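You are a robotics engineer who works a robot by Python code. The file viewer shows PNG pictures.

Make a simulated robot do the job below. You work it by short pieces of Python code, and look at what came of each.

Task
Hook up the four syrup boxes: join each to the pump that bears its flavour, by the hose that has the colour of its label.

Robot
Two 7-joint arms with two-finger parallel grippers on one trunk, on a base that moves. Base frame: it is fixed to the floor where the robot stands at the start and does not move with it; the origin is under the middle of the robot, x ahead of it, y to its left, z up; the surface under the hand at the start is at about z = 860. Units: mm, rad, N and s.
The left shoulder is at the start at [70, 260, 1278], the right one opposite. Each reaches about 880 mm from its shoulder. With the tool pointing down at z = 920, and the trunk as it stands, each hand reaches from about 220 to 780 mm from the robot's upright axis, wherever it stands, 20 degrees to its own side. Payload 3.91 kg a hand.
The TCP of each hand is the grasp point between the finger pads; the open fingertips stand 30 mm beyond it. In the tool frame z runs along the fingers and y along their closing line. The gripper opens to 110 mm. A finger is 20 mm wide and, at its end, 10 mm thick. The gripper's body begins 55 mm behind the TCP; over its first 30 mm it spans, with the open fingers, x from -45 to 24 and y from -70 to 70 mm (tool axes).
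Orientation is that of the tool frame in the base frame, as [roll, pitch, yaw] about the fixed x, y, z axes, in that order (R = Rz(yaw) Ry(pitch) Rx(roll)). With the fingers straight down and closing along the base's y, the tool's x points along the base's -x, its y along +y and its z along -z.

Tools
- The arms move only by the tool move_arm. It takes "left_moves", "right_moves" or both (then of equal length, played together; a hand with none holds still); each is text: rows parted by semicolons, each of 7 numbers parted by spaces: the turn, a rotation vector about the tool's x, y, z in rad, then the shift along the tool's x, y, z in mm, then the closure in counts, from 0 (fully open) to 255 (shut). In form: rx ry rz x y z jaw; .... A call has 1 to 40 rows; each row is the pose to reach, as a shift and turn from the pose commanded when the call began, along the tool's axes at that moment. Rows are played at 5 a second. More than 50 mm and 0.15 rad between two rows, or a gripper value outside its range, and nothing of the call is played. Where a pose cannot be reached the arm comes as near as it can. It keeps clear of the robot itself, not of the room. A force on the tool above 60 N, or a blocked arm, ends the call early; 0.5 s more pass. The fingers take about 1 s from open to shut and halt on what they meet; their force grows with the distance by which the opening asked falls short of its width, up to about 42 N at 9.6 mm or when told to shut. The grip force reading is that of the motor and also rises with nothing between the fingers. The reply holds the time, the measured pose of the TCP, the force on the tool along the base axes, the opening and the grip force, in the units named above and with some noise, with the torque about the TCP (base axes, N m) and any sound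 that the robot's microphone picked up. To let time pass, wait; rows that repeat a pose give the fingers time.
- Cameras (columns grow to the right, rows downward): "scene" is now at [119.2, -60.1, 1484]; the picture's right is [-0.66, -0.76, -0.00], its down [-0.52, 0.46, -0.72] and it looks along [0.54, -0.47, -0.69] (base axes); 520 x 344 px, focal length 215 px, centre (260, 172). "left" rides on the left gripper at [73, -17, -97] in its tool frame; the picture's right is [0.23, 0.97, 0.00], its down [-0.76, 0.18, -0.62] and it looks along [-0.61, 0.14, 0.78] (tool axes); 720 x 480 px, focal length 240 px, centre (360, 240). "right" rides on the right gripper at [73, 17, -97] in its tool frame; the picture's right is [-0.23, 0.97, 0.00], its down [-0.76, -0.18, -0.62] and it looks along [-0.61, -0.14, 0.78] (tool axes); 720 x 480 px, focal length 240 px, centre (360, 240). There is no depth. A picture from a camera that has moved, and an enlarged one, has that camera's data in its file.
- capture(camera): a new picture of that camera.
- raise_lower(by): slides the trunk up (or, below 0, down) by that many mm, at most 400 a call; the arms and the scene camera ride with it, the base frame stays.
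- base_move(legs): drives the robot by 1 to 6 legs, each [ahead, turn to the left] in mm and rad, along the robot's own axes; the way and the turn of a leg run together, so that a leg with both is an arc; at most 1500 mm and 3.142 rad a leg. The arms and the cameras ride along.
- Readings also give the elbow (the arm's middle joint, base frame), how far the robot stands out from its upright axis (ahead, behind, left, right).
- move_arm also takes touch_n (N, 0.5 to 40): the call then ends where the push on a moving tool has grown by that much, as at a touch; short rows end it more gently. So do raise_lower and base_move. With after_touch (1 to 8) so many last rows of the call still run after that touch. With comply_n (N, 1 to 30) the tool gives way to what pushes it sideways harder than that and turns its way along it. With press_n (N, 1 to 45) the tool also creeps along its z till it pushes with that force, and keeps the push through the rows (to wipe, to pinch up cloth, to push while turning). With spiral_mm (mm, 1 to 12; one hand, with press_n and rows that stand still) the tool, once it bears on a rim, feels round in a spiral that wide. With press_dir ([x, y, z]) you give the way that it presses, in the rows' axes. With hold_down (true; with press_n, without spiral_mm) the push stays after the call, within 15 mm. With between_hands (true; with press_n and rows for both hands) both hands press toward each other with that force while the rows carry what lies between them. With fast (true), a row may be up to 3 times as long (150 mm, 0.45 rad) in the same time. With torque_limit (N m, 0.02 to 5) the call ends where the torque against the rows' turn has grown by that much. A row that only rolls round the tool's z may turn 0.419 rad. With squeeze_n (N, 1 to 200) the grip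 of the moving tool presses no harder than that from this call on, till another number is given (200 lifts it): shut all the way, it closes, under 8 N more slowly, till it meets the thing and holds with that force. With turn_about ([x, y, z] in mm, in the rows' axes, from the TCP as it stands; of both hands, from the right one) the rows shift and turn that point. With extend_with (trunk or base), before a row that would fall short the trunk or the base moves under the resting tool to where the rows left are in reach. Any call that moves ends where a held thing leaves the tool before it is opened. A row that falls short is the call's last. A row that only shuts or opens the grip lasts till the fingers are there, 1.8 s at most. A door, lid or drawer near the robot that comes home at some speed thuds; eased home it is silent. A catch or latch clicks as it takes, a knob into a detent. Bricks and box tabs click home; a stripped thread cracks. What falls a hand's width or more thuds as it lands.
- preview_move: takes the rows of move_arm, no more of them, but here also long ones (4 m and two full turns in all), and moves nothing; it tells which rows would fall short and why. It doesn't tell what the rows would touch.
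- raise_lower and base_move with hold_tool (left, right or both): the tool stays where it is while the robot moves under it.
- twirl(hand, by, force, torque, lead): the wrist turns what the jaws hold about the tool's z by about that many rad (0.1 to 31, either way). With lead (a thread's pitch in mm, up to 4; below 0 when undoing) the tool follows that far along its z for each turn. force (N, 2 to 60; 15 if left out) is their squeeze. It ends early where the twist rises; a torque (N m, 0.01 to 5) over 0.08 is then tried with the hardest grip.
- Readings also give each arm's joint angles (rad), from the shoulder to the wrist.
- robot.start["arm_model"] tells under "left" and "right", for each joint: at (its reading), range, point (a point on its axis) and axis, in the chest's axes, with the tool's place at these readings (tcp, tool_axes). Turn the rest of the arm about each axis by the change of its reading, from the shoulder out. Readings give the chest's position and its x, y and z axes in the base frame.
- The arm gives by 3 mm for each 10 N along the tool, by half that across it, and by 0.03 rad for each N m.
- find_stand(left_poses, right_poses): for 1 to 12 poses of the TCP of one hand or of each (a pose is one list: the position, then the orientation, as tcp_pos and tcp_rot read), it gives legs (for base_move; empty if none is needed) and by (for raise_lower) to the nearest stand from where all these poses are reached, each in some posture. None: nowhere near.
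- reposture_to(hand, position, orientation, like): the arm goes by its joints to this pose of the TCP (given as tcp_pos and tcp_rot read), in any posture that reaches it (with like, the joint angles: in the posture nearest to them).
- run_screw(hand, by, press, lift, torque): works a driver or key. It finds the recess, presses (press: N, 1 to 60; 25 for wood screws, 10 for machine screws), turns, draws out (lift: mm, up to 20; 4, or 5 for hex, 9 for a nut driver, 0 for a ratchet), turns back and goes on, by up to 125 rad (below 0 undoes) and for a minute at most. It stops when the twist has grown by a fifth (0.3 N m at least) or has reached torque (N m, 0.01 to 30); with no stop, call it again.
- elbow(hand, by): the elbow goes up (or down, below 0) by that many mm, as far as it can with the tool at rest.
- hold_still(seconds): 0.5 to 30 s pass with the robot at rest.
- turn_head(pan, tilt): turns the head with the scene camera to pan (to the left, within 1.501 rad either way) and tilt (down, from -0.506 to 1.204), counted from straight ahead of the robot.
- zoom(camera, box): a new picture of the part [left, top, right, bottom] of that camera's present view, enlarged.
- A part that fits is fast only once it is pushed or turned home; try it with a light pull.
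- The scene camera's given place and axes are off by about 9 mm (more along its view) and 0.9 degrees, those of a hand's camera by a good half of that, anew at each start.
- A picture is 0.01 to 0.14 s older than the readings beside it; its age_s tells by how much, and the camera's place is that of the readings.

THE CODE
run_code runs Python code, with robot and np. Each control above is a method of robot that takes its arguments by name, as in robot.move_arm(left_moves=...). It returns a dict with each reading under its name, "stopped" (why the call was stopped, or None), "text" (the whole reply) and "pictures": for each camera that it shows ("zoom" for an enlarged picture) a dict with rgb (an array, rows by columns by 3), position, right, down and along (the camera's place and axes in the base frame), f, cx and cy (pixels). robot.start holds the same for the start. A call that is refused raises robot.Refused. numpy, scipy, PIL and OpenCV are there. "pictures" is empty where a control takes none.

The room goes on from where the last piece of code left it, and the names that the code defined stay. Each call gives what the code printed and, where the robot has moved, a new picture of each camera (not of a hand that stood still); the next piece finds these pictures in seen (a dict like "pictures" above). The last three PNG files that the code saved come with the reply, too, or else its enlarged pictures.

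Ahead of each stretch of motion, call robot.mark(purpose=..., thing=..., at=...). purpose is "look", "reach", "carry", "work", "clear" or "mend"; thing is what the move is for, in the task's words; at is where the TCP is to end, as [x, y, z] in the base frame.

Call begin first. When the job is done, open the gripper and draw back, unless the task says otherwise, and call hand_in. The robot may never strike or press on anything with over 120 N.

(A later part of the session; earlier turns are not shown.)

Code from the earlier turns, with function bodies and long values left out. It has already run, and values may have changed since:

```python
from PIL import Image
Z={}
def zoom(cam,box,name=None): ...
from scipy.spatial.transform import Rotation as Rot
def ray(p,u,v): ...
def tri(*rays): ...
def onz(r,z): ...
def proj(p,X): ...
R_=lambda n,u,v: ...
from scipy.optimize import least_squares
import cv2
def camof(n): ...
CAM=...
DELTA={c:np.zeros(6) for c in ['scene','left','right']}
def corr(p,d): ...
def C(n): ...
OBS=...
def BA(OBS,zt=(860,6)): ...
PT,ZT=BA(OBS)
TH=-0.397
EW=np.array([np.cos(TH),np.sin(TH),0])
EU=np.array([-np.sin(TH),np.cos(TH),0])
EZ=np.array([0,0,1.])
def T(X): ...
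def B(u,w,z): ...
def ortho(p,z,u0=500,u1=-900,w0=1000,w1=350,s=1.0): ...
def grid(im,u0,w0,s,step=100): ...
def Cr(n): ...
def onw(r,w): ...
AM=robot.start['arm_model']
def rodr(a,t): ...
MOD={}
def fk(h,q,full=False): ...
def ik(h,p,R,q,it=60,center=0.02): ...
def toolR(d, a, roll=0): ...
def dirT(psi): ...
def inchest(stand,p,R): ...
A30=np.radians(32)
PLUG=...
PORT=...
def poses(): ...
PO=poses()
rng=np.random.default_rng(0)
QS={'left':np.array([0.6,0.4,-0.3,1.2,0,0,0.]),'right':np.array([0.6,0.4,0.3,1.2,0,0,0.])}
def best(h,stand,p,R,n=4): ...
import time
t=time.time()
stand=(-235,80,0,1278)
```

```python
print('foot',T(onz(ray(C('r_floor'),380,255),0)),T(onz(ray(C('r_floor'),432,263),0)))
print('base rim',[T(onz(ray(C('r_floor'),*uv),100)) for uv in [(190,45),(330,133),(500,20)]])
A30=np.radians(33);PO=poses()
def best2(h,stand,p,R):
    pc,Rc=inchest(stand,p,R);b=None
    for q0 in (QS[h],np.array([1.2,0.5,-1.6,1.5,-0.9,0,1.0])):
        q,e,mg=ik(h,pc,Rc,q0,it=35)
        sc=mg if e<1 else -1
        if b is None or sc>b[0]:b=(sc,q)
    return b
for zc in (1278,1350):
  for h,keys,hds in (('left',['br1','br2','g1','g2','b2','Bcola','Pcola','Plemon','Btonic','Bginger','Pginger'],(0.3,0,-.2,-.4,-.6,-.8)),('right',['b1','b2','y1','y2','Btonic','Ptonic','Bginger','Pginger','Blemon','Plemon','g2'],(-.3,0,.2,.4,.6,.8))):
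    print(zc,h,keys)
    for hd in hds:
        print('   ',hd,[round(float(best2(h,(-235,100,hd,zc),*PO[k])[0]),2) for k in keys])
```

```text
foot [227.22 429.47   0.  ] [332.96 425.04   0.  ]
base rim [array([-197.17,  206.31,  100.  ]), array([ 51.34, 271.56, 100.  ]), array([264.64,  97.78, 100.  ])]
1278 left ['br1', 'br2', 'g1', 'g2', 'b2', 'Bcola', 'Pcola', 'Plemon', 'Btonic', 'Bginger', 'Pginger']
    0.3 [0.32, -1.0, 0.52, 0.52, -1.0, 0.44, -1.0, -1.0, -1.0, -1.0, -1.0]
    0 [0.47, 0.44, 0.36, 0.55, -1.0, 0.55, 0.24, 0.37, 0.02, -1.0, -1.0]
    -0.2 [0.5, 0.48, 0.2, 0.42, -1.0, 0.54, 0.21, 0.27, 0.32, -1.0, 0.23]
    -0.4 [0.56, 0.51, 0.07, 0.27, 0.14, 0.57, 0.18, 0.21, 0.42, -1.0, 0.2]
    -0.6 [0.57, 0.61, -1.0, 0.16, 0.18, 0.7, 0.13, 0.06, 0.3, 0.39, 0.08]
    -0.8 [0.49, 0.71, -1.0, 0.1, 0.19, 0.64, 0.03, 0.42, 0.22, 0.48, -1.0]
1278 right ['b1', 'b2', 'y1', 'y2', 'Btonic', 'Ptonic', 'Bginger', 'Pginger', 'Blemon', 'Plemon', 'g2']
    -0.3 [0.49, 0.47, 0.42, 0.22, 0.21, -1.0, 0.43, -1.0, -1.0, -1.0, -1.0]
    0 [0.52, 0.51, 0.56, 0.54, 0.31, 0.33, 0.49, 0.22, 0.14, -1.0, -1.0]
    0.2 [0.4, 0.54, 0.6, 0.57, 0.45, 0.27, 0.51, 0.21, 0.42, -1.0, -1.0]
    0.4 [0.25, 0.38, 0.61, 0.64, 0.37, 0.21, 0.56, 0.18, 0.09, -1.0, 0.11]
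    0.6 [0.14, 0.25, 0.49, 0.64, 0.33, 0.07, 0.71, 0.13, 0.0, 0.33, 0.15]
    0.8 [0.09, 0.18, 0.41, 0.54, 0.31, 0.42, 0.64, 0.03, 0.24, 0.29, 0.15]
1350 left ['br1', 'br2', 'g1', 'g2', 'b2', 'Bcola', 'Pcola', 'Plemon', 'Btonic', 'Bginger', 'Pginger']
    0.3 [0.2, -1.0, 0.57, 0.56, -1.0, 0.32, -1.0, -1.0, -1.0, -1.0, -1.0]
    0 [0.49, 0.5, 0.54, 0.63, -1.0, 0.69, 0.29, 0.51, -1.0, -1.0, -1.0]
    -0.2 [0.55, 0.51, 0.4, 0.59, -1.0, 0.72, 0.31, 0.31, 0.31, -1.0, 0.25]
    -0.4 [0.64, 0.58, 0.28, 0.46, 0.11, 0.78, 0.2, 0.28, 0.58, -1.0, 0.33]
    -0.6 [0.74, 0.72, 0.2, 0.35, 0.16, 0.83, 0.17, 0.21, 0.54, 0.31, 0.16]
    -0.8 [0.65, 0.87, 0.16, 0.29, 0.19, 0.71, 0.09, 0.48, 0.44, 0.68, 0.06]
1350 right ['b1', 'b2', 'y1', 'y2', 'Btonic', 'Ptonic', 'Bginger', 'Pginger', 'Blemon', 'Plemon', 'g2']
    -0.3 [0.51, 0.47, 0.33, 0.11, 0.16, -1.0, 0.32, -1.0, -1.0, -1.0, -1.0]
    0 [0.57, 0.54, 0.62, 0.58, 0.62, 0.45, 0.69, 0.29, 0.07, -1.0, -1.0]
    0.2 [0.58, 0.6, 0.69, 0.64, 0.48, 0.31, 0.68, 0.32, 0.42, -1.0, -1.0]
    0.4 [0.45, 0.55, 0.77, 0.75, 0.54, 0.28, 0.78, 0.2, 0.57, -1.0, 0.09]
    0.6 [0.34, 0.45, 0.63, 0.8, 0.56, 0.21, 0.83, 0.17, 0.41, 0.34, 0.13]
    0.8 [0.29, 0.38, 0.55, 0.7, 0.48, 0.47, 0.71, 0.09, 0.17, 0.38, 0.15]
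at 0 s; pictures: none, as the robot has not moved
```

```python
A30=np.radians(30);PO=poses()
SEEDS=[np.array([0.6,0.4,0.3,1.2,0,-1,0.5]),np.array([1.2,0.5,-1.6,1.5,-0.9,0,1.0]),np.array([0.6,0.1,-0.6,1.3,0,-1.7,2.4])]
def best3(h,stand,p,R):
    pc,Rc=inchest(stand,p,R);b=None
    for q0 in SEEDS:
        q,e,mg=ik(h,pc,Rc,q0,it=30)
        sc=mg if e<1 else -1
        if b is None or sc>b[0]:b=(sc,q)
    return b
keys=list(PO);print(keys)
t=time.time()
for u in (-60,-140):
  for hd in (.5,.8):
    for zc in (1330,1410):
        print(u,hd,zc,[round(float(best3('right',(u,100,hd,zc),*PO[k])[0]),2) for k in keys])
print(time.time()-t)
```

```text
['br2', 'br1', 'g1', 'g2', 'b1', 'b2', 'y1', 'y2', 'Bcola', 'Blemon', 'Btonic', 'Bginger', 'Plemon', 'Pcola', 'Pginger', 'Ptonic']
-60 0.5 1330 [0.12, 0.15, 0.12, 0.13, 0.42, 0.51, 0.75, 0.88, 0.6, 0.46, 0.76, 1.04, 0.22, 0.16, 0.2, 0.19]
-60 0.5 1410 [0.12, 0.15, 0.12, 0.14, 0.65, 0.72, 0.96, 1.0, 0.66, 0.75, 0.94, 1.1, 0.4, 0.22, 0.3, 0.45]
-60 0.8 1330 [0.14, 0.15, 0.1, 0.11, 0.43, 0.49, 0.71, 0.85, 0.41, 0.42, 0.65, 0.66, 0.01, 0.08, 0.35, 0.56]
-60 0.8 1410 [0.19, 0.2, 0.13, 0.15, 0.65, 0.7, 0.93, 0.99, 0.68, 0.74, 0.7, 0.55, 0.17, 0.16, 0.52, 0.62]
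-140 0.5 1330 [0.08, 0.13, 0.15, 0.15, 0.34, 0.45, 0.67, 0.82, 0.48, 0.46, 0.54, 0.92, 0.4, 0.14, 0.2, 0.19]
-140 0.5 1410 [0.3, 0.11, 0.13, 0.14, 0.57, 0.65, 0.88, 0.95, 0.4, 0.77, 0.81, 1.06, 0.43, 0.26, 0.26, 0.4]
-140 0.8 1330 [0.14, 0.16, 0.14, 0.14, 0.29, 0.36, 0.57, 0.72, 0.46, 0.4, 0.55, 0.73, 0.1, 0.06, 0.34, 0.52]
-140 0.8 1410 [0.17, 0.19, 0.15, 0.16, 0.52, 0.58, 0.79, 0.93, 0.72, 0.68, 0.65, 0.67, 0.25, 0.12, 0.31, 0.64]
11.485156297683716
at 0 s; pictures: none, as the robot has not moved
```

```python
for stand in [(0,100,.4,1400),(-60,100,.4,1400)]:
    print(stand)
    for k in keys:
        r=best3('right',stand,*PO[k]); 
        l=best3('left',stand,*PO[k]) if k in('br1','br2','g1','g2','Bcola','Plemon','Pcola') else (-1,0)
        print(k,'R',round(r[0],2),r[1],'L',round(l[0],2),l[1] if l[0]>0 else '')
def rpy(R): return Rot.from_matrix(R).as_euler('xyz')
print(robot.find_stand(right_poses=[list(map(float,np.r_[PO[k][0],rpy(PO[k][1])])) for k in ['br2','g1','g2','b1','y2','Bcola','Blemon','Bginger','Plemon','Pcola','Pginger','Ptonic']]))
```

```text
(0, 100, 0.4, 1400)
br2 R 0.12 [ 1.26  0.21 -2.24  0.77 -1.34  0.18 -1.78] L -1 
br1 R 0.15 [ 1.3   0.26 -2.24  1.18 -1.32  0.09 -1.44] L -1 
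g1 R 0.1 [ 1.24  0.26 -2.39  1.97 -1.36 -0.41 -1.04] L -1 
g2 R 0.13 [ 1.29  0.34 -2.31  1.76 -1.34 -0.32 -1.3 ] L -1 
b1 R 0.72 [ 0.46  1.42 -1.5   1.79 -0.36  0.16  0.39] L -1 
b2 R 0.81 [ 0.58  1.36 -1.49  1.7  -0.53  0.23  0.3 ] L -1 
y1 R 0.99 [ 0.65  1.28 -1.44  1.43 -0.47  0.29  0.66] L -1 
y2 R 0.85 [ 0.76  1.19 -1.45  1.21 -0.62  0.42  0.52] L -1 
Bcola R 0.68 [ 0.9   0.28 -1.02  0.98 -0.77 -1.02  1.93] L -1 
Blemon R 0.67 [ 0.36  0.53 -0.21  1.47 -0.79 -1.15  1.38] L -1 
Btonic R 0.94 [ 0.68  1.22 -1.24  1.47 -0.53 -0.45  1.94] L -1 
Bginger R 0.87 [ 0.69  1.25 -1.32  0.9  -0.41  0.09  1.7 ] L -1 
Plemon R 0.38 [ 1.    0.08 -0.17  1.09 -0.83 -1.62  1.29] L -1 
Pcola R 0.24 [ 0.72  0.21  0.17  1.54 -0.16 -1.77  0.29] L -1 
Pginger R 0.33 [ 1.47  1.19 -1.44  1.37 -1.14 -0.32  2.07] L -1 
Ptonic R 0.5 [ 0.81  0.76  0.93  0.9  -0.89 -1.51  0.14] L -1 
(-60, 100, 0.4, 1400)
br2 R 0.1 [ 1.19 -0.03 -2.44  0.41 -1.36  0.44 -1.87] L -1 
br1 R 0.13 [ 1.29  0.09 -2.27  0.99 -1.34  0.2  -1.46] L -1 
g1 R 0.12 [ 1.26  0.11 -2.36  1.87 -1.35 -0.29 -1.03] L 0.1 [ 0.71 -0.31 -1.46  1.09 -0.92 -0.55  0.7 ]
g2 R 0.13 [ 1.3   0.19 -2.31  1.65 -1.33 -0.2  -1.28] L -1 
b1 R 0.63 [ 0.51  1.34 -1.48  1.88 -0.41  0.01  0.48] L -1 
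b2 R 0.73 [ 0.62  1.28 -1.48  1.78 -0.57  0.09  0.39] L -1 
y1 R 0.96 [ 0.68  1.22 -1.42  1.53 -0.5   0.15  0.73] L -1 
y2 R 0.84 [ 0.79  1.14 -1.44  1.32 -0.62  0.28  0.61] L -1 
Bcola R 0.51 [ 0.97  0.11 -1.07  0.75 -0.68 -0.97  1.88] L -1 
Blemon R 0.73 [ 0.45  0.48 -0.37  1.43 -0.74 -1.2   1.45] L -1 
Btonic R 0.85 [ 0.7   1.13 -1.2   1.52 -0.62 -0.58  2.  ] L -1 
Bginger R 1.02 [ 0.69  1.25 -1.29  1.11 -0.44 -0.09  1.77] L -1 
Plemon R 0.44 [ 1.14  0.04 -0.38  0.84 -0.82 -1.47  1.45] L -1 
Pcola R 0.26 [ 0.76  0.19 -0.    1.48 -0.07 -1.75  0.38] L -1 
Pginger R 0.3 [ 1.51  1.09 -1.51  1.42 -1.17 -0.37  2.22] L -1 
Ptonic R 0.39 [ 1.39  1.31 -1.34  1.07 -1.07 -0.13  1.67] L -1 
{'stopped': None, 'text': 'legs: [[0.0, -1.25], [237.2, 0.0], [0.0, 1.773]]\nby: 0.0', 'legs': [[0.0, -1.25], [237.2, 0.0], [0.0, 1.773]], 'by': 0.0, 'pictures': {}}
at 0 s; pictures: scene
```

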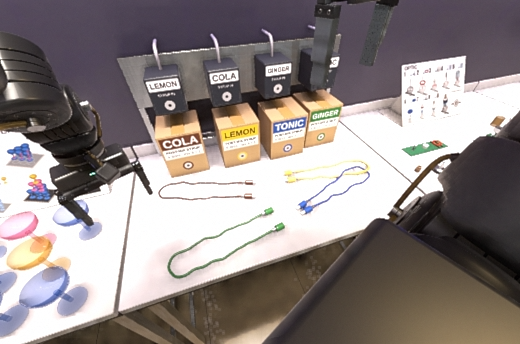

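```python
def zoom(cam,box,name=None):
    z=robot.zoom(camera=cam,box=[float(b) for b in box]); p=z['pictures']['zoom']
    if name: Z[name]=p; CAM[name]=cam; ST[name]=dict(S)
    return p
ST={}
S={k:v for k,v in robot.start.items() if k not in('pictures','arm_model')}
def pose(s=None,h='right'):
    s=s or S
    return np.array(s[h+'_tcp_pos'],float),Rot.from_euler('xyz',s[h+'_tcp_rot']).as_matrix()
zoom('right',[200,200,320,280],'f_a');zoom('right',[410,165,530,245],'f_b')
p,R=pose()
for n in('f_a','f_b'):
    im=Z[n]['rgb'].copy()
    im=(255*(im/255.)**.55).astype('u1')
    for sy in(-1,1):
        for x in(-10,10):
            for y,z in((55,30),(65,30),(55,0)):
                uv=proj(C(n),p+R@[x,sy*y,z]);cv2.circle(im,tuple(int(a) for a in uv),3,(255,0,0),-1)
    Image.fromarray(im).save(n+'.png')
print(R.T@(Z['f_a']['position']-p))
```

```text
[ 72.56  17.86 -96.5 ]
at 0 s; pictures: f_a.png, f_b.png
```

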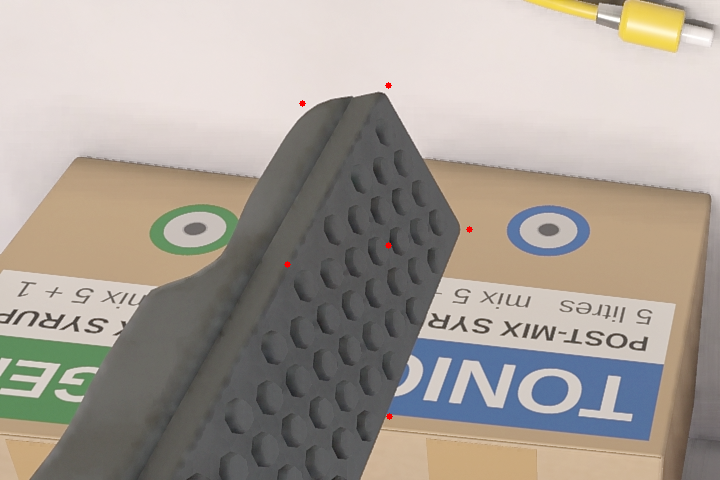

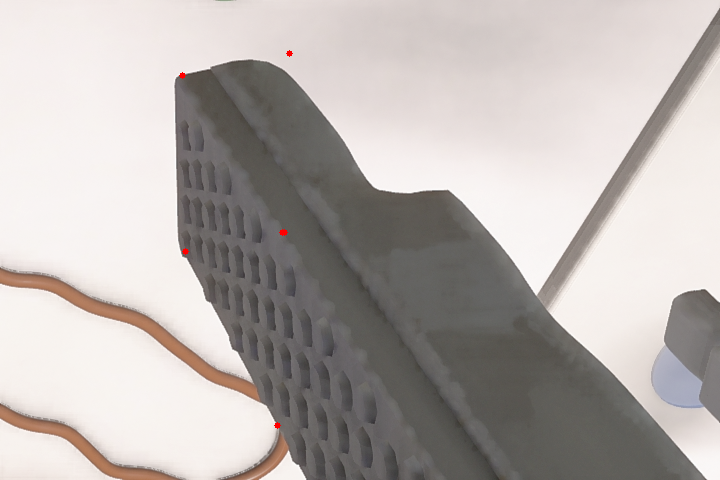

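```python
zoom('right',[500,180,680,340],'r_lh');zoom('scene',[30,110,170,240],'s_lh')
pl,Rl=pose(h='left')
for n in('r_lh','s_lh'):
    im=Z[n]['rgb'].copy();im=(255*(im/255.)**.5).astype('u1')
    def L(a,b,c):
        cv2.line(im,tuple(int(x) for x in proj(C(n),pl+Rl@a)),tuple(int(x) for x in proj(C(n),pl+Rl@b)),c,1)
    for z,c in((-55,(255,0,0)),(-85,(255,255,0)),(-135,(0,255,0))):
        q=[[-45,-70,z],[24,-70,z],[24,70,z],[-45,70,z]]
        for i in range(4):L(q[i],q[(i+1)%4],c)
    L([0,0,30],[0,0,-190],(0,255,255))
    for y in(-55,55):L([-10,y,30],[10,y,30],(255,0,255))
    cv2.circle(im,tuple(int(x) for x in proj(C(n),pl+Rl@[73,-17,-97])),4,(255,0,255),-1)
    Image.fromarray(im).resize((im.shape[1]*3//2,im.shape[0]*3//2)).save(n+'.png')
```

```text
at 0 s; pictures: r_lh.png, s_lh.png
```

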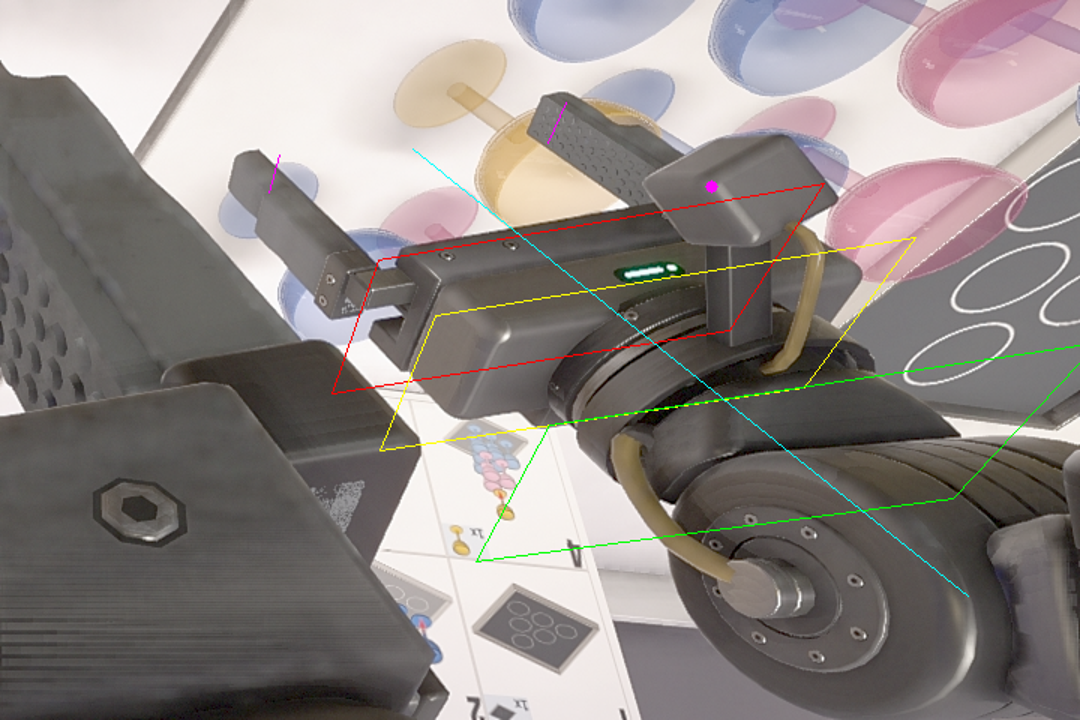

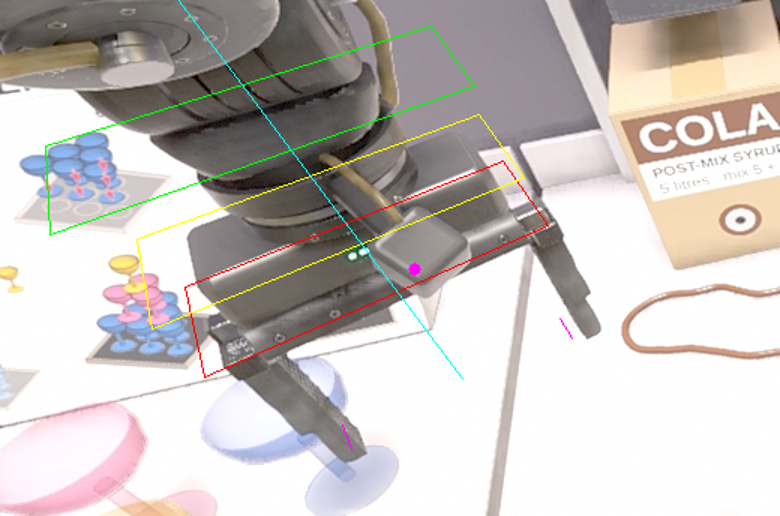

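```python
A30=TILT=np.radians(27);PO=poses()
for d,zc in [(130,1390)]:
    stand=(d*np.sin(.397),d*np.cos(.397),.397,zc);print(stand)
    for k in keys:
        r=best3('right',stand,*PO[k]);print(k,round(r[0],2),r[1])
from scipy.spatial.transform import Slerp
from scipy.interpolate import PchipInterpolator
def jaw(g): return float(np.clip(255*(1-g/110.),0,255))
LOG=[]
def upd(r,show=True):
    global S
    S={**S,**{k:v for k,v in r.items() if k!='pictures'}};LOG.append(dict(S))
    if show: rep(r)
    return r
def rep(r=None):
    p,R=pose();d=R@[-np.cos(TILT),0,np.sin(TILT)];F=np.array(S['right_force'])
    print('t',S['t'],'stopped',S.get('stopped'),'| uwz',T(p),'psi %.1f pitch %.1f roll %.1f'%(np.degrees(np.arctan2(d@EU,d@EW)),np.degrees(np.arcsin(d[2])),np.degrees(np.arcsin(R[2,1]))),'| F',T(F),'Tq',T(S['right_torque']),'gap',S['right_finger_gap'],S['right_finger_force'])
    print('   q',np.array(S['right_joint angles']),'elbow',T(S['right_elbow']),'chest z',S['chest position'][2])
    if r is not None:
        known=set(S)
        for l in r['text'].split('\n'):
            if l.split(':')[0] not in robot.start: print('   >>',l)
def rows_from(poses_,p0,R0):
    out=[]
    for p,R,j in poses_:
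        out.append(' '.join('%.4f'%x for x in Rot.from_matrix(R0.T@R).as_rotvec())+' '+' '.join('%.2f'%x for x in R0.T@(p-p0))+' %.0f'%j)
    return '; '.join(out)
def plan(wps,p0,R0,j0,vmax=42,wmax=.13,ease=True):
    # wps: (pos base, R, jaw); smooth monotone spline through them
    P=np.array([T(p0)]+[T(w[0]) for w in wps]);Rs=[R0]+[w[1] for w in wps];J=np.array([j0]+[w[2] for w in wps],float)
    ang=[np.linalg.norm(Rot.from_matrix(Rs[i].T@Rs[i+1]).as_rotvec()) for i in range(len(wps))]
    L=np.array([max(np.linalg.norm(P[i+1]-P[i])/vmax,ang[i]/wmax,.3) for i in range(len(wps))]);s=np.r_[0,np.cumsum(L)]
    fP=PchipInterpolator(s,P) if len(s)>2 else (lambda t:P[0]+np.outer(t/s[-1],P[1]-P[0]));sl=Slerp(s,Rot.from_matrix(np.array(Rs)))
    t=np.linspace(0,s[-1],600);X=fP(t);RR=sl(t)
    c=np.r_[0,np.cumsum(np.maximum(np.maximum(np.linalg.norm(np.diff(X,axis=0),axis=1)/vmax,(RR[:-1].inv()*RR[1:]).magnitude()/wmax),1e-6))]
    n=max(1,int(np.ceil(c[-1]+(1.0 if ease and c[-1]>1.2 else 0))))
    wt=np.ones(n)
    if ease and n>=3: wt[0]=.55;wt[-1]=.45
    cs=np.cumsum(wt)/wt.sum()*c[-1];tt=np.clip(np.interp(cs,c,t),0,s[-1])
    return [(B(*x),r,j) for x,r,j in zip(fP(tt),sl(tt).as_matrix(),np.interp(tt,s,J))]
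JAW=0
def go(wps,vmax=42,wmax=.13,hold=0,preview=False,base=None,ease=True,**kw):
    global JAW
    p0,R0=base or pose()
    ps=plan(wps,p0,R0,JAW,vmax,wmax,ease);ps+=[ps[-1]]*hold
    rows=rows_from(ps,p0,R0)
    if preview:
        print(len(ps),'rows',robot.preview_move(right_moves=rows)['text']);return ps
    r=robot.move_arm(right_moves=rows,**kw);JAW=ps[-1][2]
    return upd(r)
def keep(r,tag):
    for c,p in r['pictures'].items(): Z[tag+'_'+c]=p;CAM[tag+'_'+c]=c;ST[tag+'_'+c]=dict(S)
```

```text
(np.float64(50.26494344172448), np.float64(119.88926332578842), 0.397, 1390)
br2 0.17 [ 1.31  0.45 -2.17  1.15 -1.3   0.02 -1.65]
br1 0.17 [ 1.33  0.45 -2.19  1.45 -1.29 -0.05 -1.36]
g1 0.09 [ 1.21  0.4  -2.4   2.13 -1.37 -0.57 -1.  ]
g2 0.13 [ 1.28  0.5  -2.3   1.94 -1.33 -0.45 -1.29]
b1 0.71 [ 0.42  1.51 -1.54  1.81 -0.31  0.18  0.34]
b2 0.79 [ 0.53  1.46 -1.52  1.73 -0.49  0.23  0.25]
y1 1.0 [ 0.63  1.37 -1.46  1.45 -0.47  0.31  0.63]
y2 0.84 [ 0.74  1.28 -1.47  1.24 -0.63  0.42  0.48]
Bcola 0.69 [ 0.63  0.29 -0.52  1.25 -0.73 -1.29  1.53]
Blemon 0.58 [ 0.23  0.18  0.37  1.61 -0.42 -1.4   0.45]
Btonic 0.93 [ 0.69  1.31 -1.29  1.47 -0.54 -0.34  1.94]
Bginger 0.73 [ 0.71  1.27 -1.36  0.77 -0.47  0.25  1.65]
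Plemon 0.2 [ 0.86  0.11 -0.22  1.39  0.05 -1.8   0.47]
Pcola 0.23 [ 1.68  0.9  -1.73  1.49 -1.24 -0.32  2.52]
Pginger 0.29 [ 1.55  1.26 -1.51  1.35 -1.18 -0.23  2.  ]
Ptonic 0.52 [ 0.85  0.9   0.89  0.72 -0.9  -1.49  0.1 ]
at 0 s; pictures: none, as the robot has not moved
```

```python
robot.mark(purpose='reach',thing='yellow hose plug',at=[float(x) for x in PO['y2'][0]])
r=upd(robot.raise_lower(by=110))
r=upd(robot.base_move(legs=[[125,0]]))
print(r['text'])
for c in('scene','right','left'):
    keep(robot.capture(camera=c),'1')
```

```text
t 1.9 stopped None | uwz [-221.13  400.01 1513.1 ] psi 22.7 pitch -26.8 roll 0.2 | F [ 0.57 -0.46  0.  ] Tq [ 0.04 -0.01 -0.03] gap 110.0 0.0
   q [ 0.16  2.57  0.55  2.07 -1.46  1.18  2.37] elbow [-401.48  216.58 1711.1 ] chest z 1385.6
t 3.7 stopped None | uwz [-170.66  522.2  1512.2 ] psi 23.0 pitch -26.9 roll 0.1 | F [-0.58  0.68 -0.5 ] Tq [ 0.01  0.02 -0.02] gap 110.0 0.1
   q [ 0.15  2.57  0.55  2.07 -1.46  1.19  2.37] elbow [-346.69  333.05 1712.  ] chest z 1383.9
t: 3.7
left_tcp_pos: [662.5, -14.0, 1257.5]
left_tcp_rot: [3.141, -0.001, -3.14]
left_force: [0.4, 0.1, 0.3]
left_torque: [-0.02, 0.04, 0.04]
left_finger_gap: 110.1
left_finger_force: 0.2
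left_joint angles: [2.264, -0.173, -2.283, 1.471, -0.777, 0.756, -3.009]
left_elbow: [489.1, 169.4, 1605.7]
right_tcp_pos: [415.6, -359.3, 1512.2]
right_tcp_rot: [3.139, 0.002, -3.139]
right_force: [0.4, -0.8, -0.5]
right_torque: [0.02, 0.0, -0.02]
right_finger_gap: 110.0
right_finger_force: 0.1
right_joint angles: [0.155, 2.569, 0.552, 2.07, -1.464, 1.185, 2.374]
right_elbow: [173.1, -448.5, 1712.0]
trunk travel left (down, up): [-895.0, 45.0]
robot x, y, heading: [125.2, 0.4, 0.004]
stands out: [585.0, 284.0, 325.0, 531.0]
chest position: [130.4, -0.9, 1383.9]
chest axes: [[1.0, 0.0022, -0.0035], [-0.0022, 1.0, 0.0003], [0.0035, -0.0003, 1.0]]
head pan, tilt: [-0.714, 0.768]
at 4 s; pictures: scene, right, left
```

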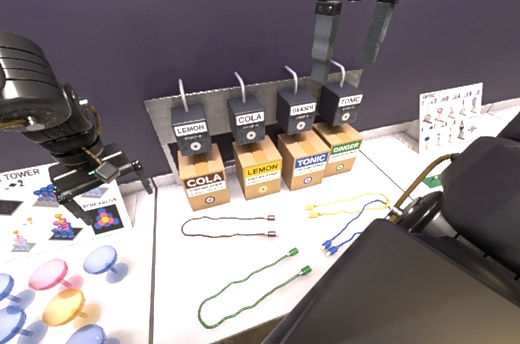

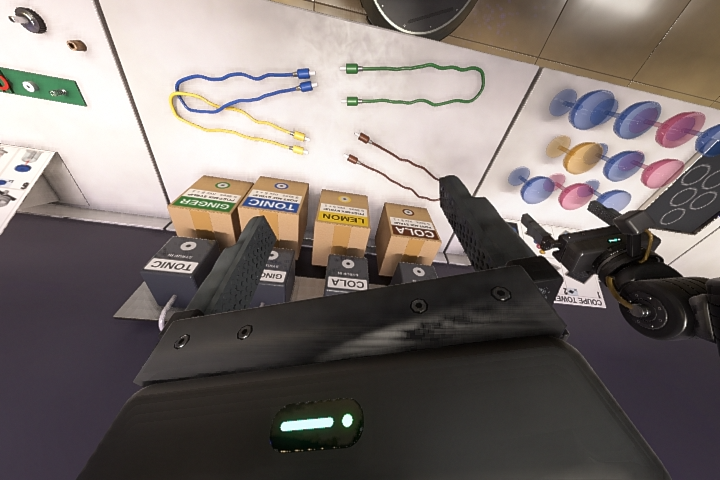

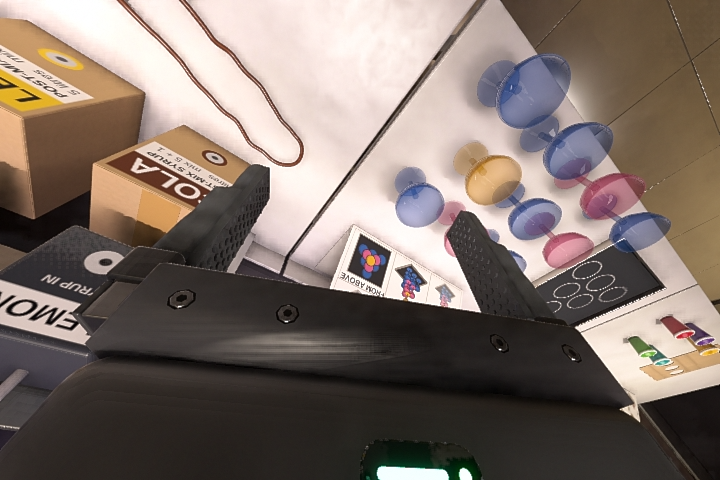

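```python
from scipy import ndimage as ndi
SZ={'scene':(520,344),'right':(720,480),'left':(720,480)}
NZ=[0]
def zoom_at(cam,X,k=6.0,name=None):
    cur=corr(CUR[cam],DELTA[cam]);u,v=proj(cur,X);W,H=SZ[cam]
    if not(2<u<W-2 and 2<v<H-2) or (X-cur['position'])@cur['along']<20: return None
    w,h=W/k,H/k;l=np.clip(u-w/2,0,W-w);t=np.clip(v-h/2,0,H-h)
    NZ[0]+=1;name=name or 'z%d'%NZ[0];zoom(cam,[l,t,l+w,t+h],name);return name
CUR={}
def cur(*cams):
    for c in cams: CUR[c]=robot.capture(camera=c)['pictures'][c]
def find_port(n,X,srch=12):
    c=C(n);uv=proj(c,X);sc=c['f']/((X-c['position'])@c['along'])
    g=Z[n]['rgb'].astype(float).min(axis=2) if 0 else Z[n]['rgb'].astype(float).mean(axis=2)
    a=ndi.gaussian_filter(g,2.0*sc)-ndi.gaussian_filter(g,6*sc)
    yy,xx=np.mgrid[:g.shape[0],:g.shape[1]];d=np.hypot(xx+.5-uv[0],yy+.5-uv[1])
    a[d>srch*sc]=1e9;y,x=np.unravel_index(a.argmin(),a.shape)
    gs=ndi.gaussian_filter(g,.7);d=np.hypot(xx-x,yy-y);hi=np.percentile(gs[d<11*sc],85);lo=gs[y,x]
    lab,_=ndi.label(gs<(lo+hi)/2);m=ndi.binary_fill_holes(lab==lab[y,x])
    ar=m.sum()/sc**2
    return xx[m].mean()+.5,yy[m].mean()+.5,ar
def colmask(rgb,col):
    hsv=cv2.cvtColor(rgb,cv2.COLOR_RGB2HSV).astype(int);h,s,v=hsv[...,0],hsv[...,1],hsv[...,2]
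    if col=='b': return (h>100)&(h<120)&(s>110)&(v>40)
    if col=='g': return (h>45)&(h<80)&(s>80)&(v>30)
    if col=='y': return (h>20)&(h<35)&(s>110)&(v>80)
    if col=='r': return ((h<12)|(h>175))&(s>100)&(v>30)
def sheet(items,fn,half=60,cols=6):
    tiles=[]
    for n,u,v,lab in items:
        im=cv2.copyMakeBorder(Z[n]['rgb'],half,half,half,half,cv2.BORDER_CONSTANT);x,y=int(u),int(v)
        t=cv2.resize(im[y:y+2*half,x:x+2*half],(200,200));cv2.drawMarker(t,(100,100),(255,0,0),0,10,1);cv2.putText(t,lab,(2,14),0,.45,(255,0,255),1);tiles.append(t)
    while len(tiles)%cols: tiles.append(np.zeros((200,200,3),'u1'))
    Image.fromarray(np.vstack([np.hstack(tiles[i:i+cols]) for i in range(0,len(tiles),cols)])).save(fn)
cur('scene','right','left')
for a,b in (('box_cola','Bcola'),('box_lemon','Blemon'),('box_tonic','Btonic'),('box_ginger','Bginger')):
    OBS[b]=OBS.pop(a);PT[b]=PT.pop(a)
for k in('Plemon','Pcola','Pginger','Ptonic'): PT[k]=B(*PORT[k]);OBS[k]=[]
OBS['Plemon'].append(('s_p12',117,203));OBS['Pcola'].append(('s_p12',443,152));OBS['Pginger'].append(('s_p34',162,221))
NEW=[]
for k in PORT:
    for cam in('scene','right','left'):
        n=zoom_at(cam,PT[k])
        if n:
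            u,v,ar=find_port(n,PT[k],15);NEW.append((k,n,u,v));print(len(NEW)-1,k,cam,round(u,1),round(v,1),round(ar),proj(C(n),PT[k]))
sheet([(n,u,v,'%d %s %s'%(i,k,CAM[n])) for i,(k,n,u,v) in enumerate(NEW)],'sheet.png')
```

```text
0 Bcola scene 261.9 172.2 58 [259.86 172.07]
1 Bcola right 354.9 241.6 697 [360.29 240.24]
2 Bcola left 362.5 245.0 59 [359.58 240.23]
3 Blemon scene 261.3 172.8 52 [260.06 171.84]
4 Blemon right 353.7 241.7 43 [359.91 240.14]
5 Blemon left 363.5 235.2 69 [359.75 239.99]
6 Btonic scene 263.3 172.2 51 [260.06 172.03]
7 Btonic right 352.9 239.6 44 [360.14 240.14]
8 Bginger scene 262.4 172.2 50 [260.19 172.12]
9 Bginger right 351.1 241.8 764 [360.05 240.14]
10 Plemon scene 264.0 180.1 82 [260.02 171.95]
11 Plemon right 372.0 223.5 64 [359.92 240.17]
12 Plemon left 305.1 227.2 123 [359.94 239.85]
13 Pcola scene 267.0 176.6 75 [259.85 171.83]
14 Pcola right 366.7 225.3 67 [360.01 240.22]
15 Pginger scene 270.7 173.7 71 [260.13 172.03]
16 Pginger right 342.4 273.3 57537 [360.11 240.29]
17 Ptonic scene 274.7 170.7 65 [260.18 172.05]
18 Ptonic right 341.8 227.4 74 [359.77 239.97]
at 4 s; pictures: sheet.png
```

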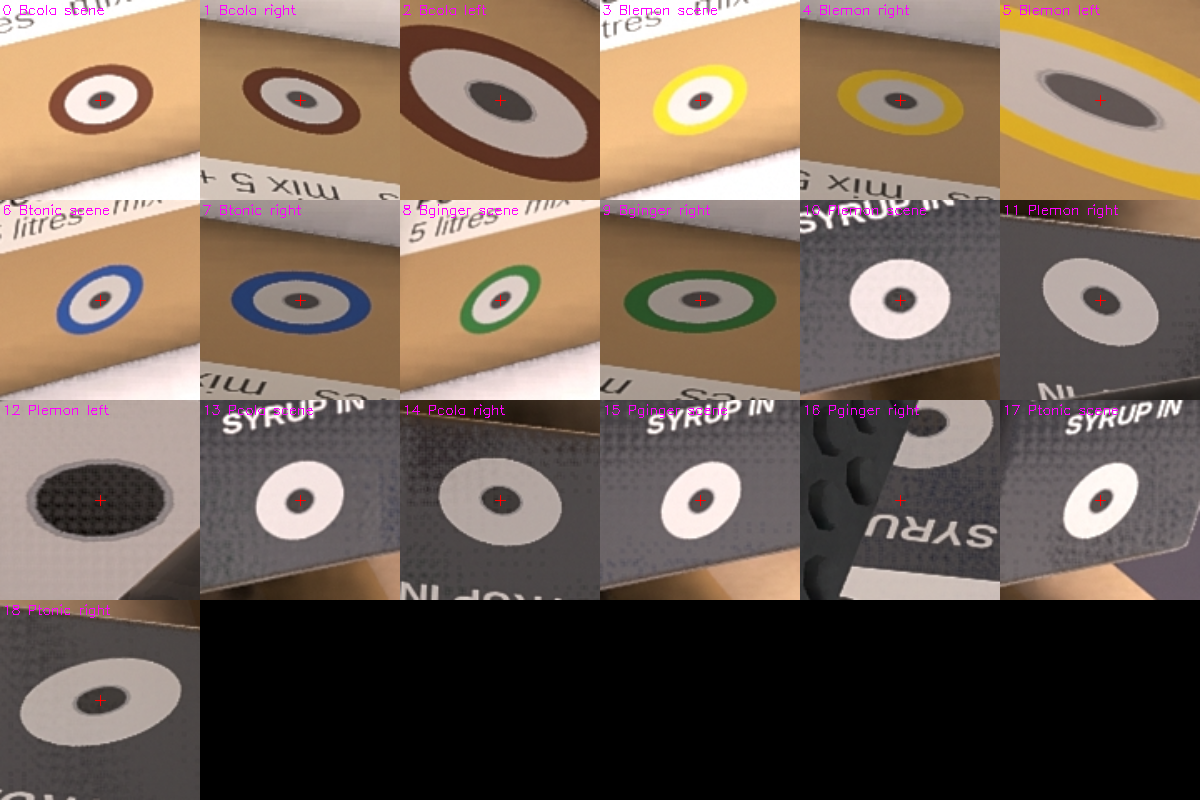

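```python
for i,(k,n,u,v) in enumerate(NEW):
    if i!=16: OBS[k].append((n,u,v))
print([Z[n]['position'] for k,n,u,v in NEW if CAM[n]=='right'])
print([Z[n]['along'].tolist() for k,n,u,v in NEW if CAM[n]=='right'])
# fingertip corners, in the nominal camera frame
CP=np.array([73,17,-97.]);
Rc=np.array([[-0.23,0.97,0],[-.76,-.18,-.62],[-.61,-.14,.78]]).T
acc=[]
for k,n,u,v in NEW:
    if CAM[n]=='right':
        p,R=pose(ST[n]);acc.append(np.r_[R.T@(Z[n]['position']-p),R.T@Z[n]['right'],R.T@Z[n]['down'],R.T@Z[n]['along']])
for n in('0right',):
    p,R=pose(robot.start);print(np.r_[R.T@(Z[n]['position']-p),R.T@Z[n]['right'],R.T@Z[n]['down'],R.T@Z[n]['along']].round(4).tolist())
print(np.mean(acc,0).round(4).tolist(),np.std(acc,0).round(4).tolist())
print(open('pics/000_right.json').read())
```

```text
[array([ 340.6, -342.9, 1608.7]), array([ 340.6, -342.9, 1608.7]), array([ 340.6, -342.9, 1608.7]), array([ 340.6, -342.9, 1608.7]), array([ 340.6, -342.9, 1608.7]), array([ 340.6, -342.9, 1608.7]), array([ 340.6, -342.9, 1608.7]), array([ 340.6, -342.9, 1608.7])]
[[0.6089, -0.1385, -0.781], [0.6089, -0.1385, -0.781], [0.6089, -0.1385, -0.781], [0.6089, -0.1385, -0.781], [0.6089, -0.1385, -0.781], [0.6089, -0.1385, -0.781], [0.6089, -0.1385, -0.781], [0.6089, -0.1385, -0.781]]
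[72.5637, 17.8575, -96.5005, -0.2271, 0.9738, -0.0002, -0.7621, -0.1778, -0.6227, -0.6065, -0.1412, 0.7824]
[74.7641, 16.8449, -96.6064, -0.2292, 0.9734, -0.0009, -0.7609, -0.1798, -0.6234, -0.607, -0.1421, 0.7818] [0.0, 0.0, 0.0, 0.0, 0.0, 0.0, 0.0, 0.0, 0.0, 0.0, 0.0, 0.0]
{"position": [210.1, -340.8, 1500.0], "right": [0.2296, 0.9732, 0.0048], "down": [0.7585, -0.182, 0.6259], "along": [0.61, -0.14, -0.7799], "f": 240.3, "cx": 360.0, "cy": 240.0, "age_s": 0.029}
at 4 s; pictures: none, as the robot has not moved
```

```python
def camR(p):
    Rm=np.array([p['right'],p['down'],p['along']],float).T;U,_,Vt=np.linalg.svd(Rm);return U@Vt
MOUNTS=[]
def addmount(pic,s):
    p,R=pose(s);MOUNTS.append((R.T@(pic['position']-p),R.T@camR(pic)))
addmount(Z['0right'],robot.start)
def mount():
    return np.median([m[0] for m in MOUNTS],0),Rot.from_matrix([m[1] for m in MOUNTS]).mean().as_matrix()
def toolcam(n,d=None):   # camera of picture n, expressed in the tool frame
    t,Rm=mount();return corr(dict(position=t,right=Rm[:,0],down=Rm[:,1],along=Rm[:,2],f=Z[n]['f'],cx=Z[n]['cx'],cy=Z[n]['cy']),DELTA['right'] if d is None else d)
FOBS=[('f_a',[10,-55,30],(384,91)),('f_a',[-10,-55,30],(461,230)),('f_b',[10,55,30],(175,76)),('f_b',[-10,55,30],(179,251))]
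def BA(OBS,zt=(860,8),verbose=True):
    names=[k for k in OBS if len(OBS[k])>1]; cams=['scene','left','right']
    X0=[tri(*[ray(C(n),u,v) for n,u,v in OBS[k]])[0] for k in names]
    # one small pose error per standing pose of a camera
    key=lambda n:(CAM[n],)+tuple(np.round(Z[n]['position'],1))
    vs=sorted({key(n) for k in names for n,_,_ in OBS[k]});vi={v:i for i,v in enumerate(vs)};nv=len(vs)
    x0=np.concatenate([DELTA[c] for c in cams]+[[zt[0]]]+[np.zeros(6*nv)]+X0)
    ob=[(i,n,u,v) for i,k in enumerate(names) for n,u,v in OBS[k]]
    I=np.array([o[0] for o in ob]);UV=np.array([o[2:] for o in ob],float);VI=np.array([vi[key(o[1])] for o in ob]);CI=np.array([cams.index(CAM[o[1]]) for o in ob])
    P0=np.array([Z[o[1]]['position'] for o in ob],float);R0=np.array([camR(Z[o[1]]) for o in ob]);F=np.array([Z[o[1]]['f'] for o in ob]);CC=np.array([[Z[o[1]]['cx'],Z[o[1]]['cy']] for o in ob])
    sg=np.array([(.6 if names[o[0]] in PORT and o[1][0]=='z' else 1.8) for o in ob])
    sg=np.hypot(sg,0.15*F/np.linalg.norm(np.array(X0)[I]-P0,axis=1))
    def res(x):
        D=x[:18].reshape(3,6);E=x[19:19+6*nv].reshape(-1,6);X=x[19+6*nv:].reshape(-1,3)
        d=D[CI]+E[VI];pos=P0+np.einsum('nij,nj->ni',R0,d[:,:3]);RR=R0@Rot.from_rotvec(d[:,3:]).as_matrix()
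        c=np.einsum('nji,nj->ni',RR,X[I]-pos);return CC+F[:,None]*c[:,:2]/c[:,2:]-UV
    def f(x):
        D=x[:18].reshape(3,6);z=x[18];E=x[19:19+6*nv].reshape(-1,6);X=x[19+6*nv:].reshape(-1,3)
        r=[[(z-zt[0])/zt[1]],(D/(np.array([5,5,8,.009,.009,.009])*np.array([[1],[.55],[.55]]))).ravel(),(E/np.array([.5,.5,.5,.0012,.0012,.0012])).ravel(),(res(x)/sg[:,None]).ravel()]
        r.append([(Xk[2]-z)/1. for k,Xk in zip(names,X) if k.startswith('T_')]);r.append([(Xk[2]-z-11)/1. for k,Xk in zip(names,X) if k.startswith('P_')])
        for n,Xt,uv in FOBS: r.append((proj(toolcam(n,D[2]),Xt)-uv)/6.)
        return np.concatenate(r)
    s=least_squares(f,x0,x_scale='jac',loss='soft_l1',f_scale=2)
    for i,c in enumerate(cams): DELTA[c]=s.x[6*i:6*i+6]
    rr=res(s.x);cov=np.linalg.inv(s.jac.T@s.jac);sd=np.sqrt(np.diag(cov))
    global SD;SD=dict(zip(names,sd[19+6*nv:].reshape(-1,3)))
    if verbose:
        print('rms',np.sqrt(np.mean(s.fun**2)),'zt',s.x[18],'+-',sd[18]);print({c:(DELTA[c][:3],np.degrees(DELTA[c][3:])) for c in cams})
        print('bad',[(names[o[0]],o[1],e.round(1)) for o,e,g in zip(ob,rr,sg) if np.linalg.norm(e)>3*g])
    return dict(zip(names,s.x[19+6*nv:].reshape(-1,3))),s.x[18]
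PT,ZT=BA(OBS)
for k,v in PT.items(): print(k,T(v),SD[k])
d=dirT(np.radians(85));R=toolR(d,TILT)
pre=B(-345,700,1010)
ps=go([(pre,R,jaw(36))],preview=True)
```

```text
rms 0.44837570180494096 zt 856.3629729993482 +- 3.341603475609438
{'scene': (array([-1.79,  0.99, -2.79]), array([ 0.38, -0.44,  0.74])), 'left': (array([-5.97, -2.82,  7.71]), array([-0.01, -0.09, -0.37])), 'right': (array([ 2.45, -1.39, -7.04]), array([0.13, 0.78, 0.34]))}
bad []
T_colaL [150.96 846.88 856.36] [4.   3.57 3.48]
T_colaR [ -6.81 847.13 856.38] [3.68 3.35 3.48]
T_lemonL [-73.16 830.96 856.48] [3.48 3.31 3.48]
T_tonicL [-276.3   817.13  856.48] [3.17 3.65 3.48]
tonicTop [-275.16  817.29 1054.77] [4.14 3.36 4.12]
T_gingerR [-616.15  844.97  856.42] [3.29 5.62 3.49]
P_br1 [-120.49  639.69  867.18] [2.35 2.81 3.37]
P_br2 [-143.7   707.6   867.11] [2.55 3.   3.39]
P_g1 [-181.35  480.44  867.57] [1.93 2.51 3.46]
P_g2 [-169.07  551.13  867.56] [2.14 2.65 3.46]
P_b1 [-300.8   511.2   867.22] [1.97 2.77 3.46]
P_b2 [-293.23  538.89  867.41] [2.04 2.82 3.46]
P_y1 [-308.    665.72  867.33] [2.49 3.26 3.47]
P_y2 [-311.31  706.86  867.14] [2.69 3.43 3.48]
Bcola [ 72.79 847.22 903.76] [3.   3.18 3.37]
Blemon [-151.84  830.69  904.92] [2.81 3.13 3.26]
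Btonic [-355.53  815.94  906.12] [2.89 3.48 3.63]
Bginger [-537.32  844.49  905.06] [3.19 4.57 4.08]
Plemon [  73.46  892.71 1144.45] [2.79 2.54 2.47]
Pcola [-127.05  891.5  1145.4 ] [2.74 2.35 2.63]
Pginger [-327.1   890.54 1146.26] [4.42 5.57 4.25]
Ptonic [-527.88  890.14 1146.6 ] [3.15 4.38 3.33]
15 rows every row is in reach
at 4 s; pictures: scene
```

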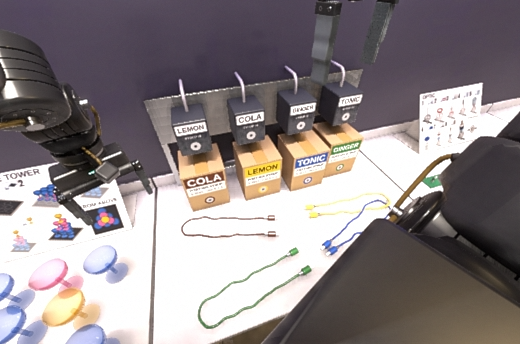

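```python
robot.mark(purpose='reach',thing='yellow hose plug',at=[float(x) for x in pre])
pre=B(-352,702,985)
r=go([(pre,R,jaw(36))],vmax=45)
keep(r,'2');addmount(r['pictures']['right'],S);print(MOUNTS[-1][0])
```

```text
t 7.9 stopped None | uwz [-352.98  699.27  986.9 ] psi 84.8 pitch 0.2 roll -0.1 | F [ 0.85  0.73 -0.2 ] Tq [-0.   -0.03 -0.02] gap 35.8 0.1
   q [ 0.32  1.44 -0.71  1.42 -0.98  0.36  0.42] elbow [-487.18  467.64 1325.6 ] chest z 1386.7
   >> right joints allow a turn about the tool's z of: [2.793, -3.491]
Traceback (most recent call last):
  File "code21", line 4, in <module>
    keep(r,'2');addmount(r['pictures']['right'],S);print(MOUNTS[-1][0])
                         ~~~~~~~~~~~~~^^^^^^^^^
KeyError: 'right'
at 8 s; pictures: scene, right, left
```

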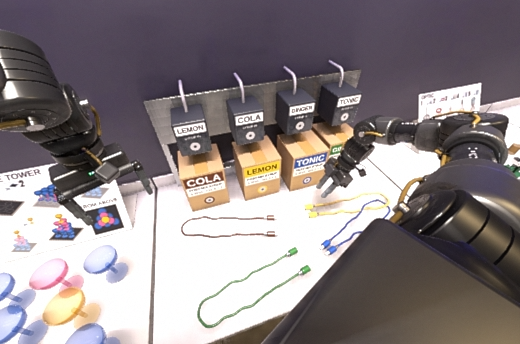

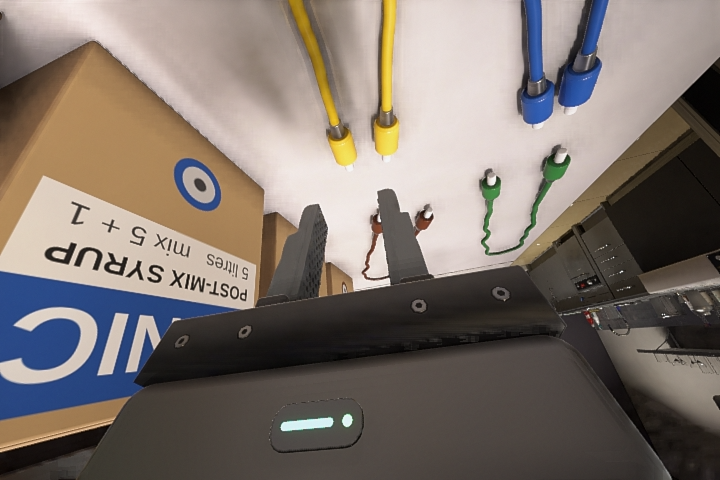

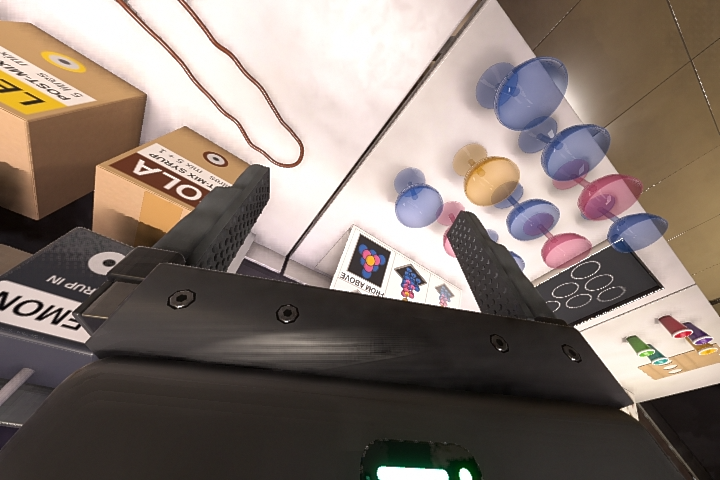

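```python
print(r['pictures'].keys())
cur('scene','right','left');addmount(CUR['right'],S);print(MOUNTS[-1][0])
def addport(k,cam='right',kz=6,srch=10,show=True):
    n=zoom_at(cam,PT[k],kz)
    if not n: return None
    u,v,ar=find_port(n,PT[k],srch);print(k,cam,'pred',proj(C(n),PT[k]),'found',round(u,1),round(v,1),'area',round(ar));return (n,u,v)
o=addport('Btonic');OBS['Btonic'].append(o)
ny=zoom_at('right',(PT['P_y1']+PT['P_y2'])/2,5,'y_2');nb=zoom_at('right',(PT['P_b1']+PT['P_b2'])/2,5,'b_2');ng=zoom_at('right',(PT['P_g1']+PT['P_g2'])/2,5,'g_2')
```

```text
dict_keys([])
[ 74.83  17.73 -96.2 ]
Btonic right pred [359.97 240.2 ] found 374.4 271.1 area 65
at 8 s; pictures: 062_zoom.png, 063_zoom.png, 064_zoom.png
```

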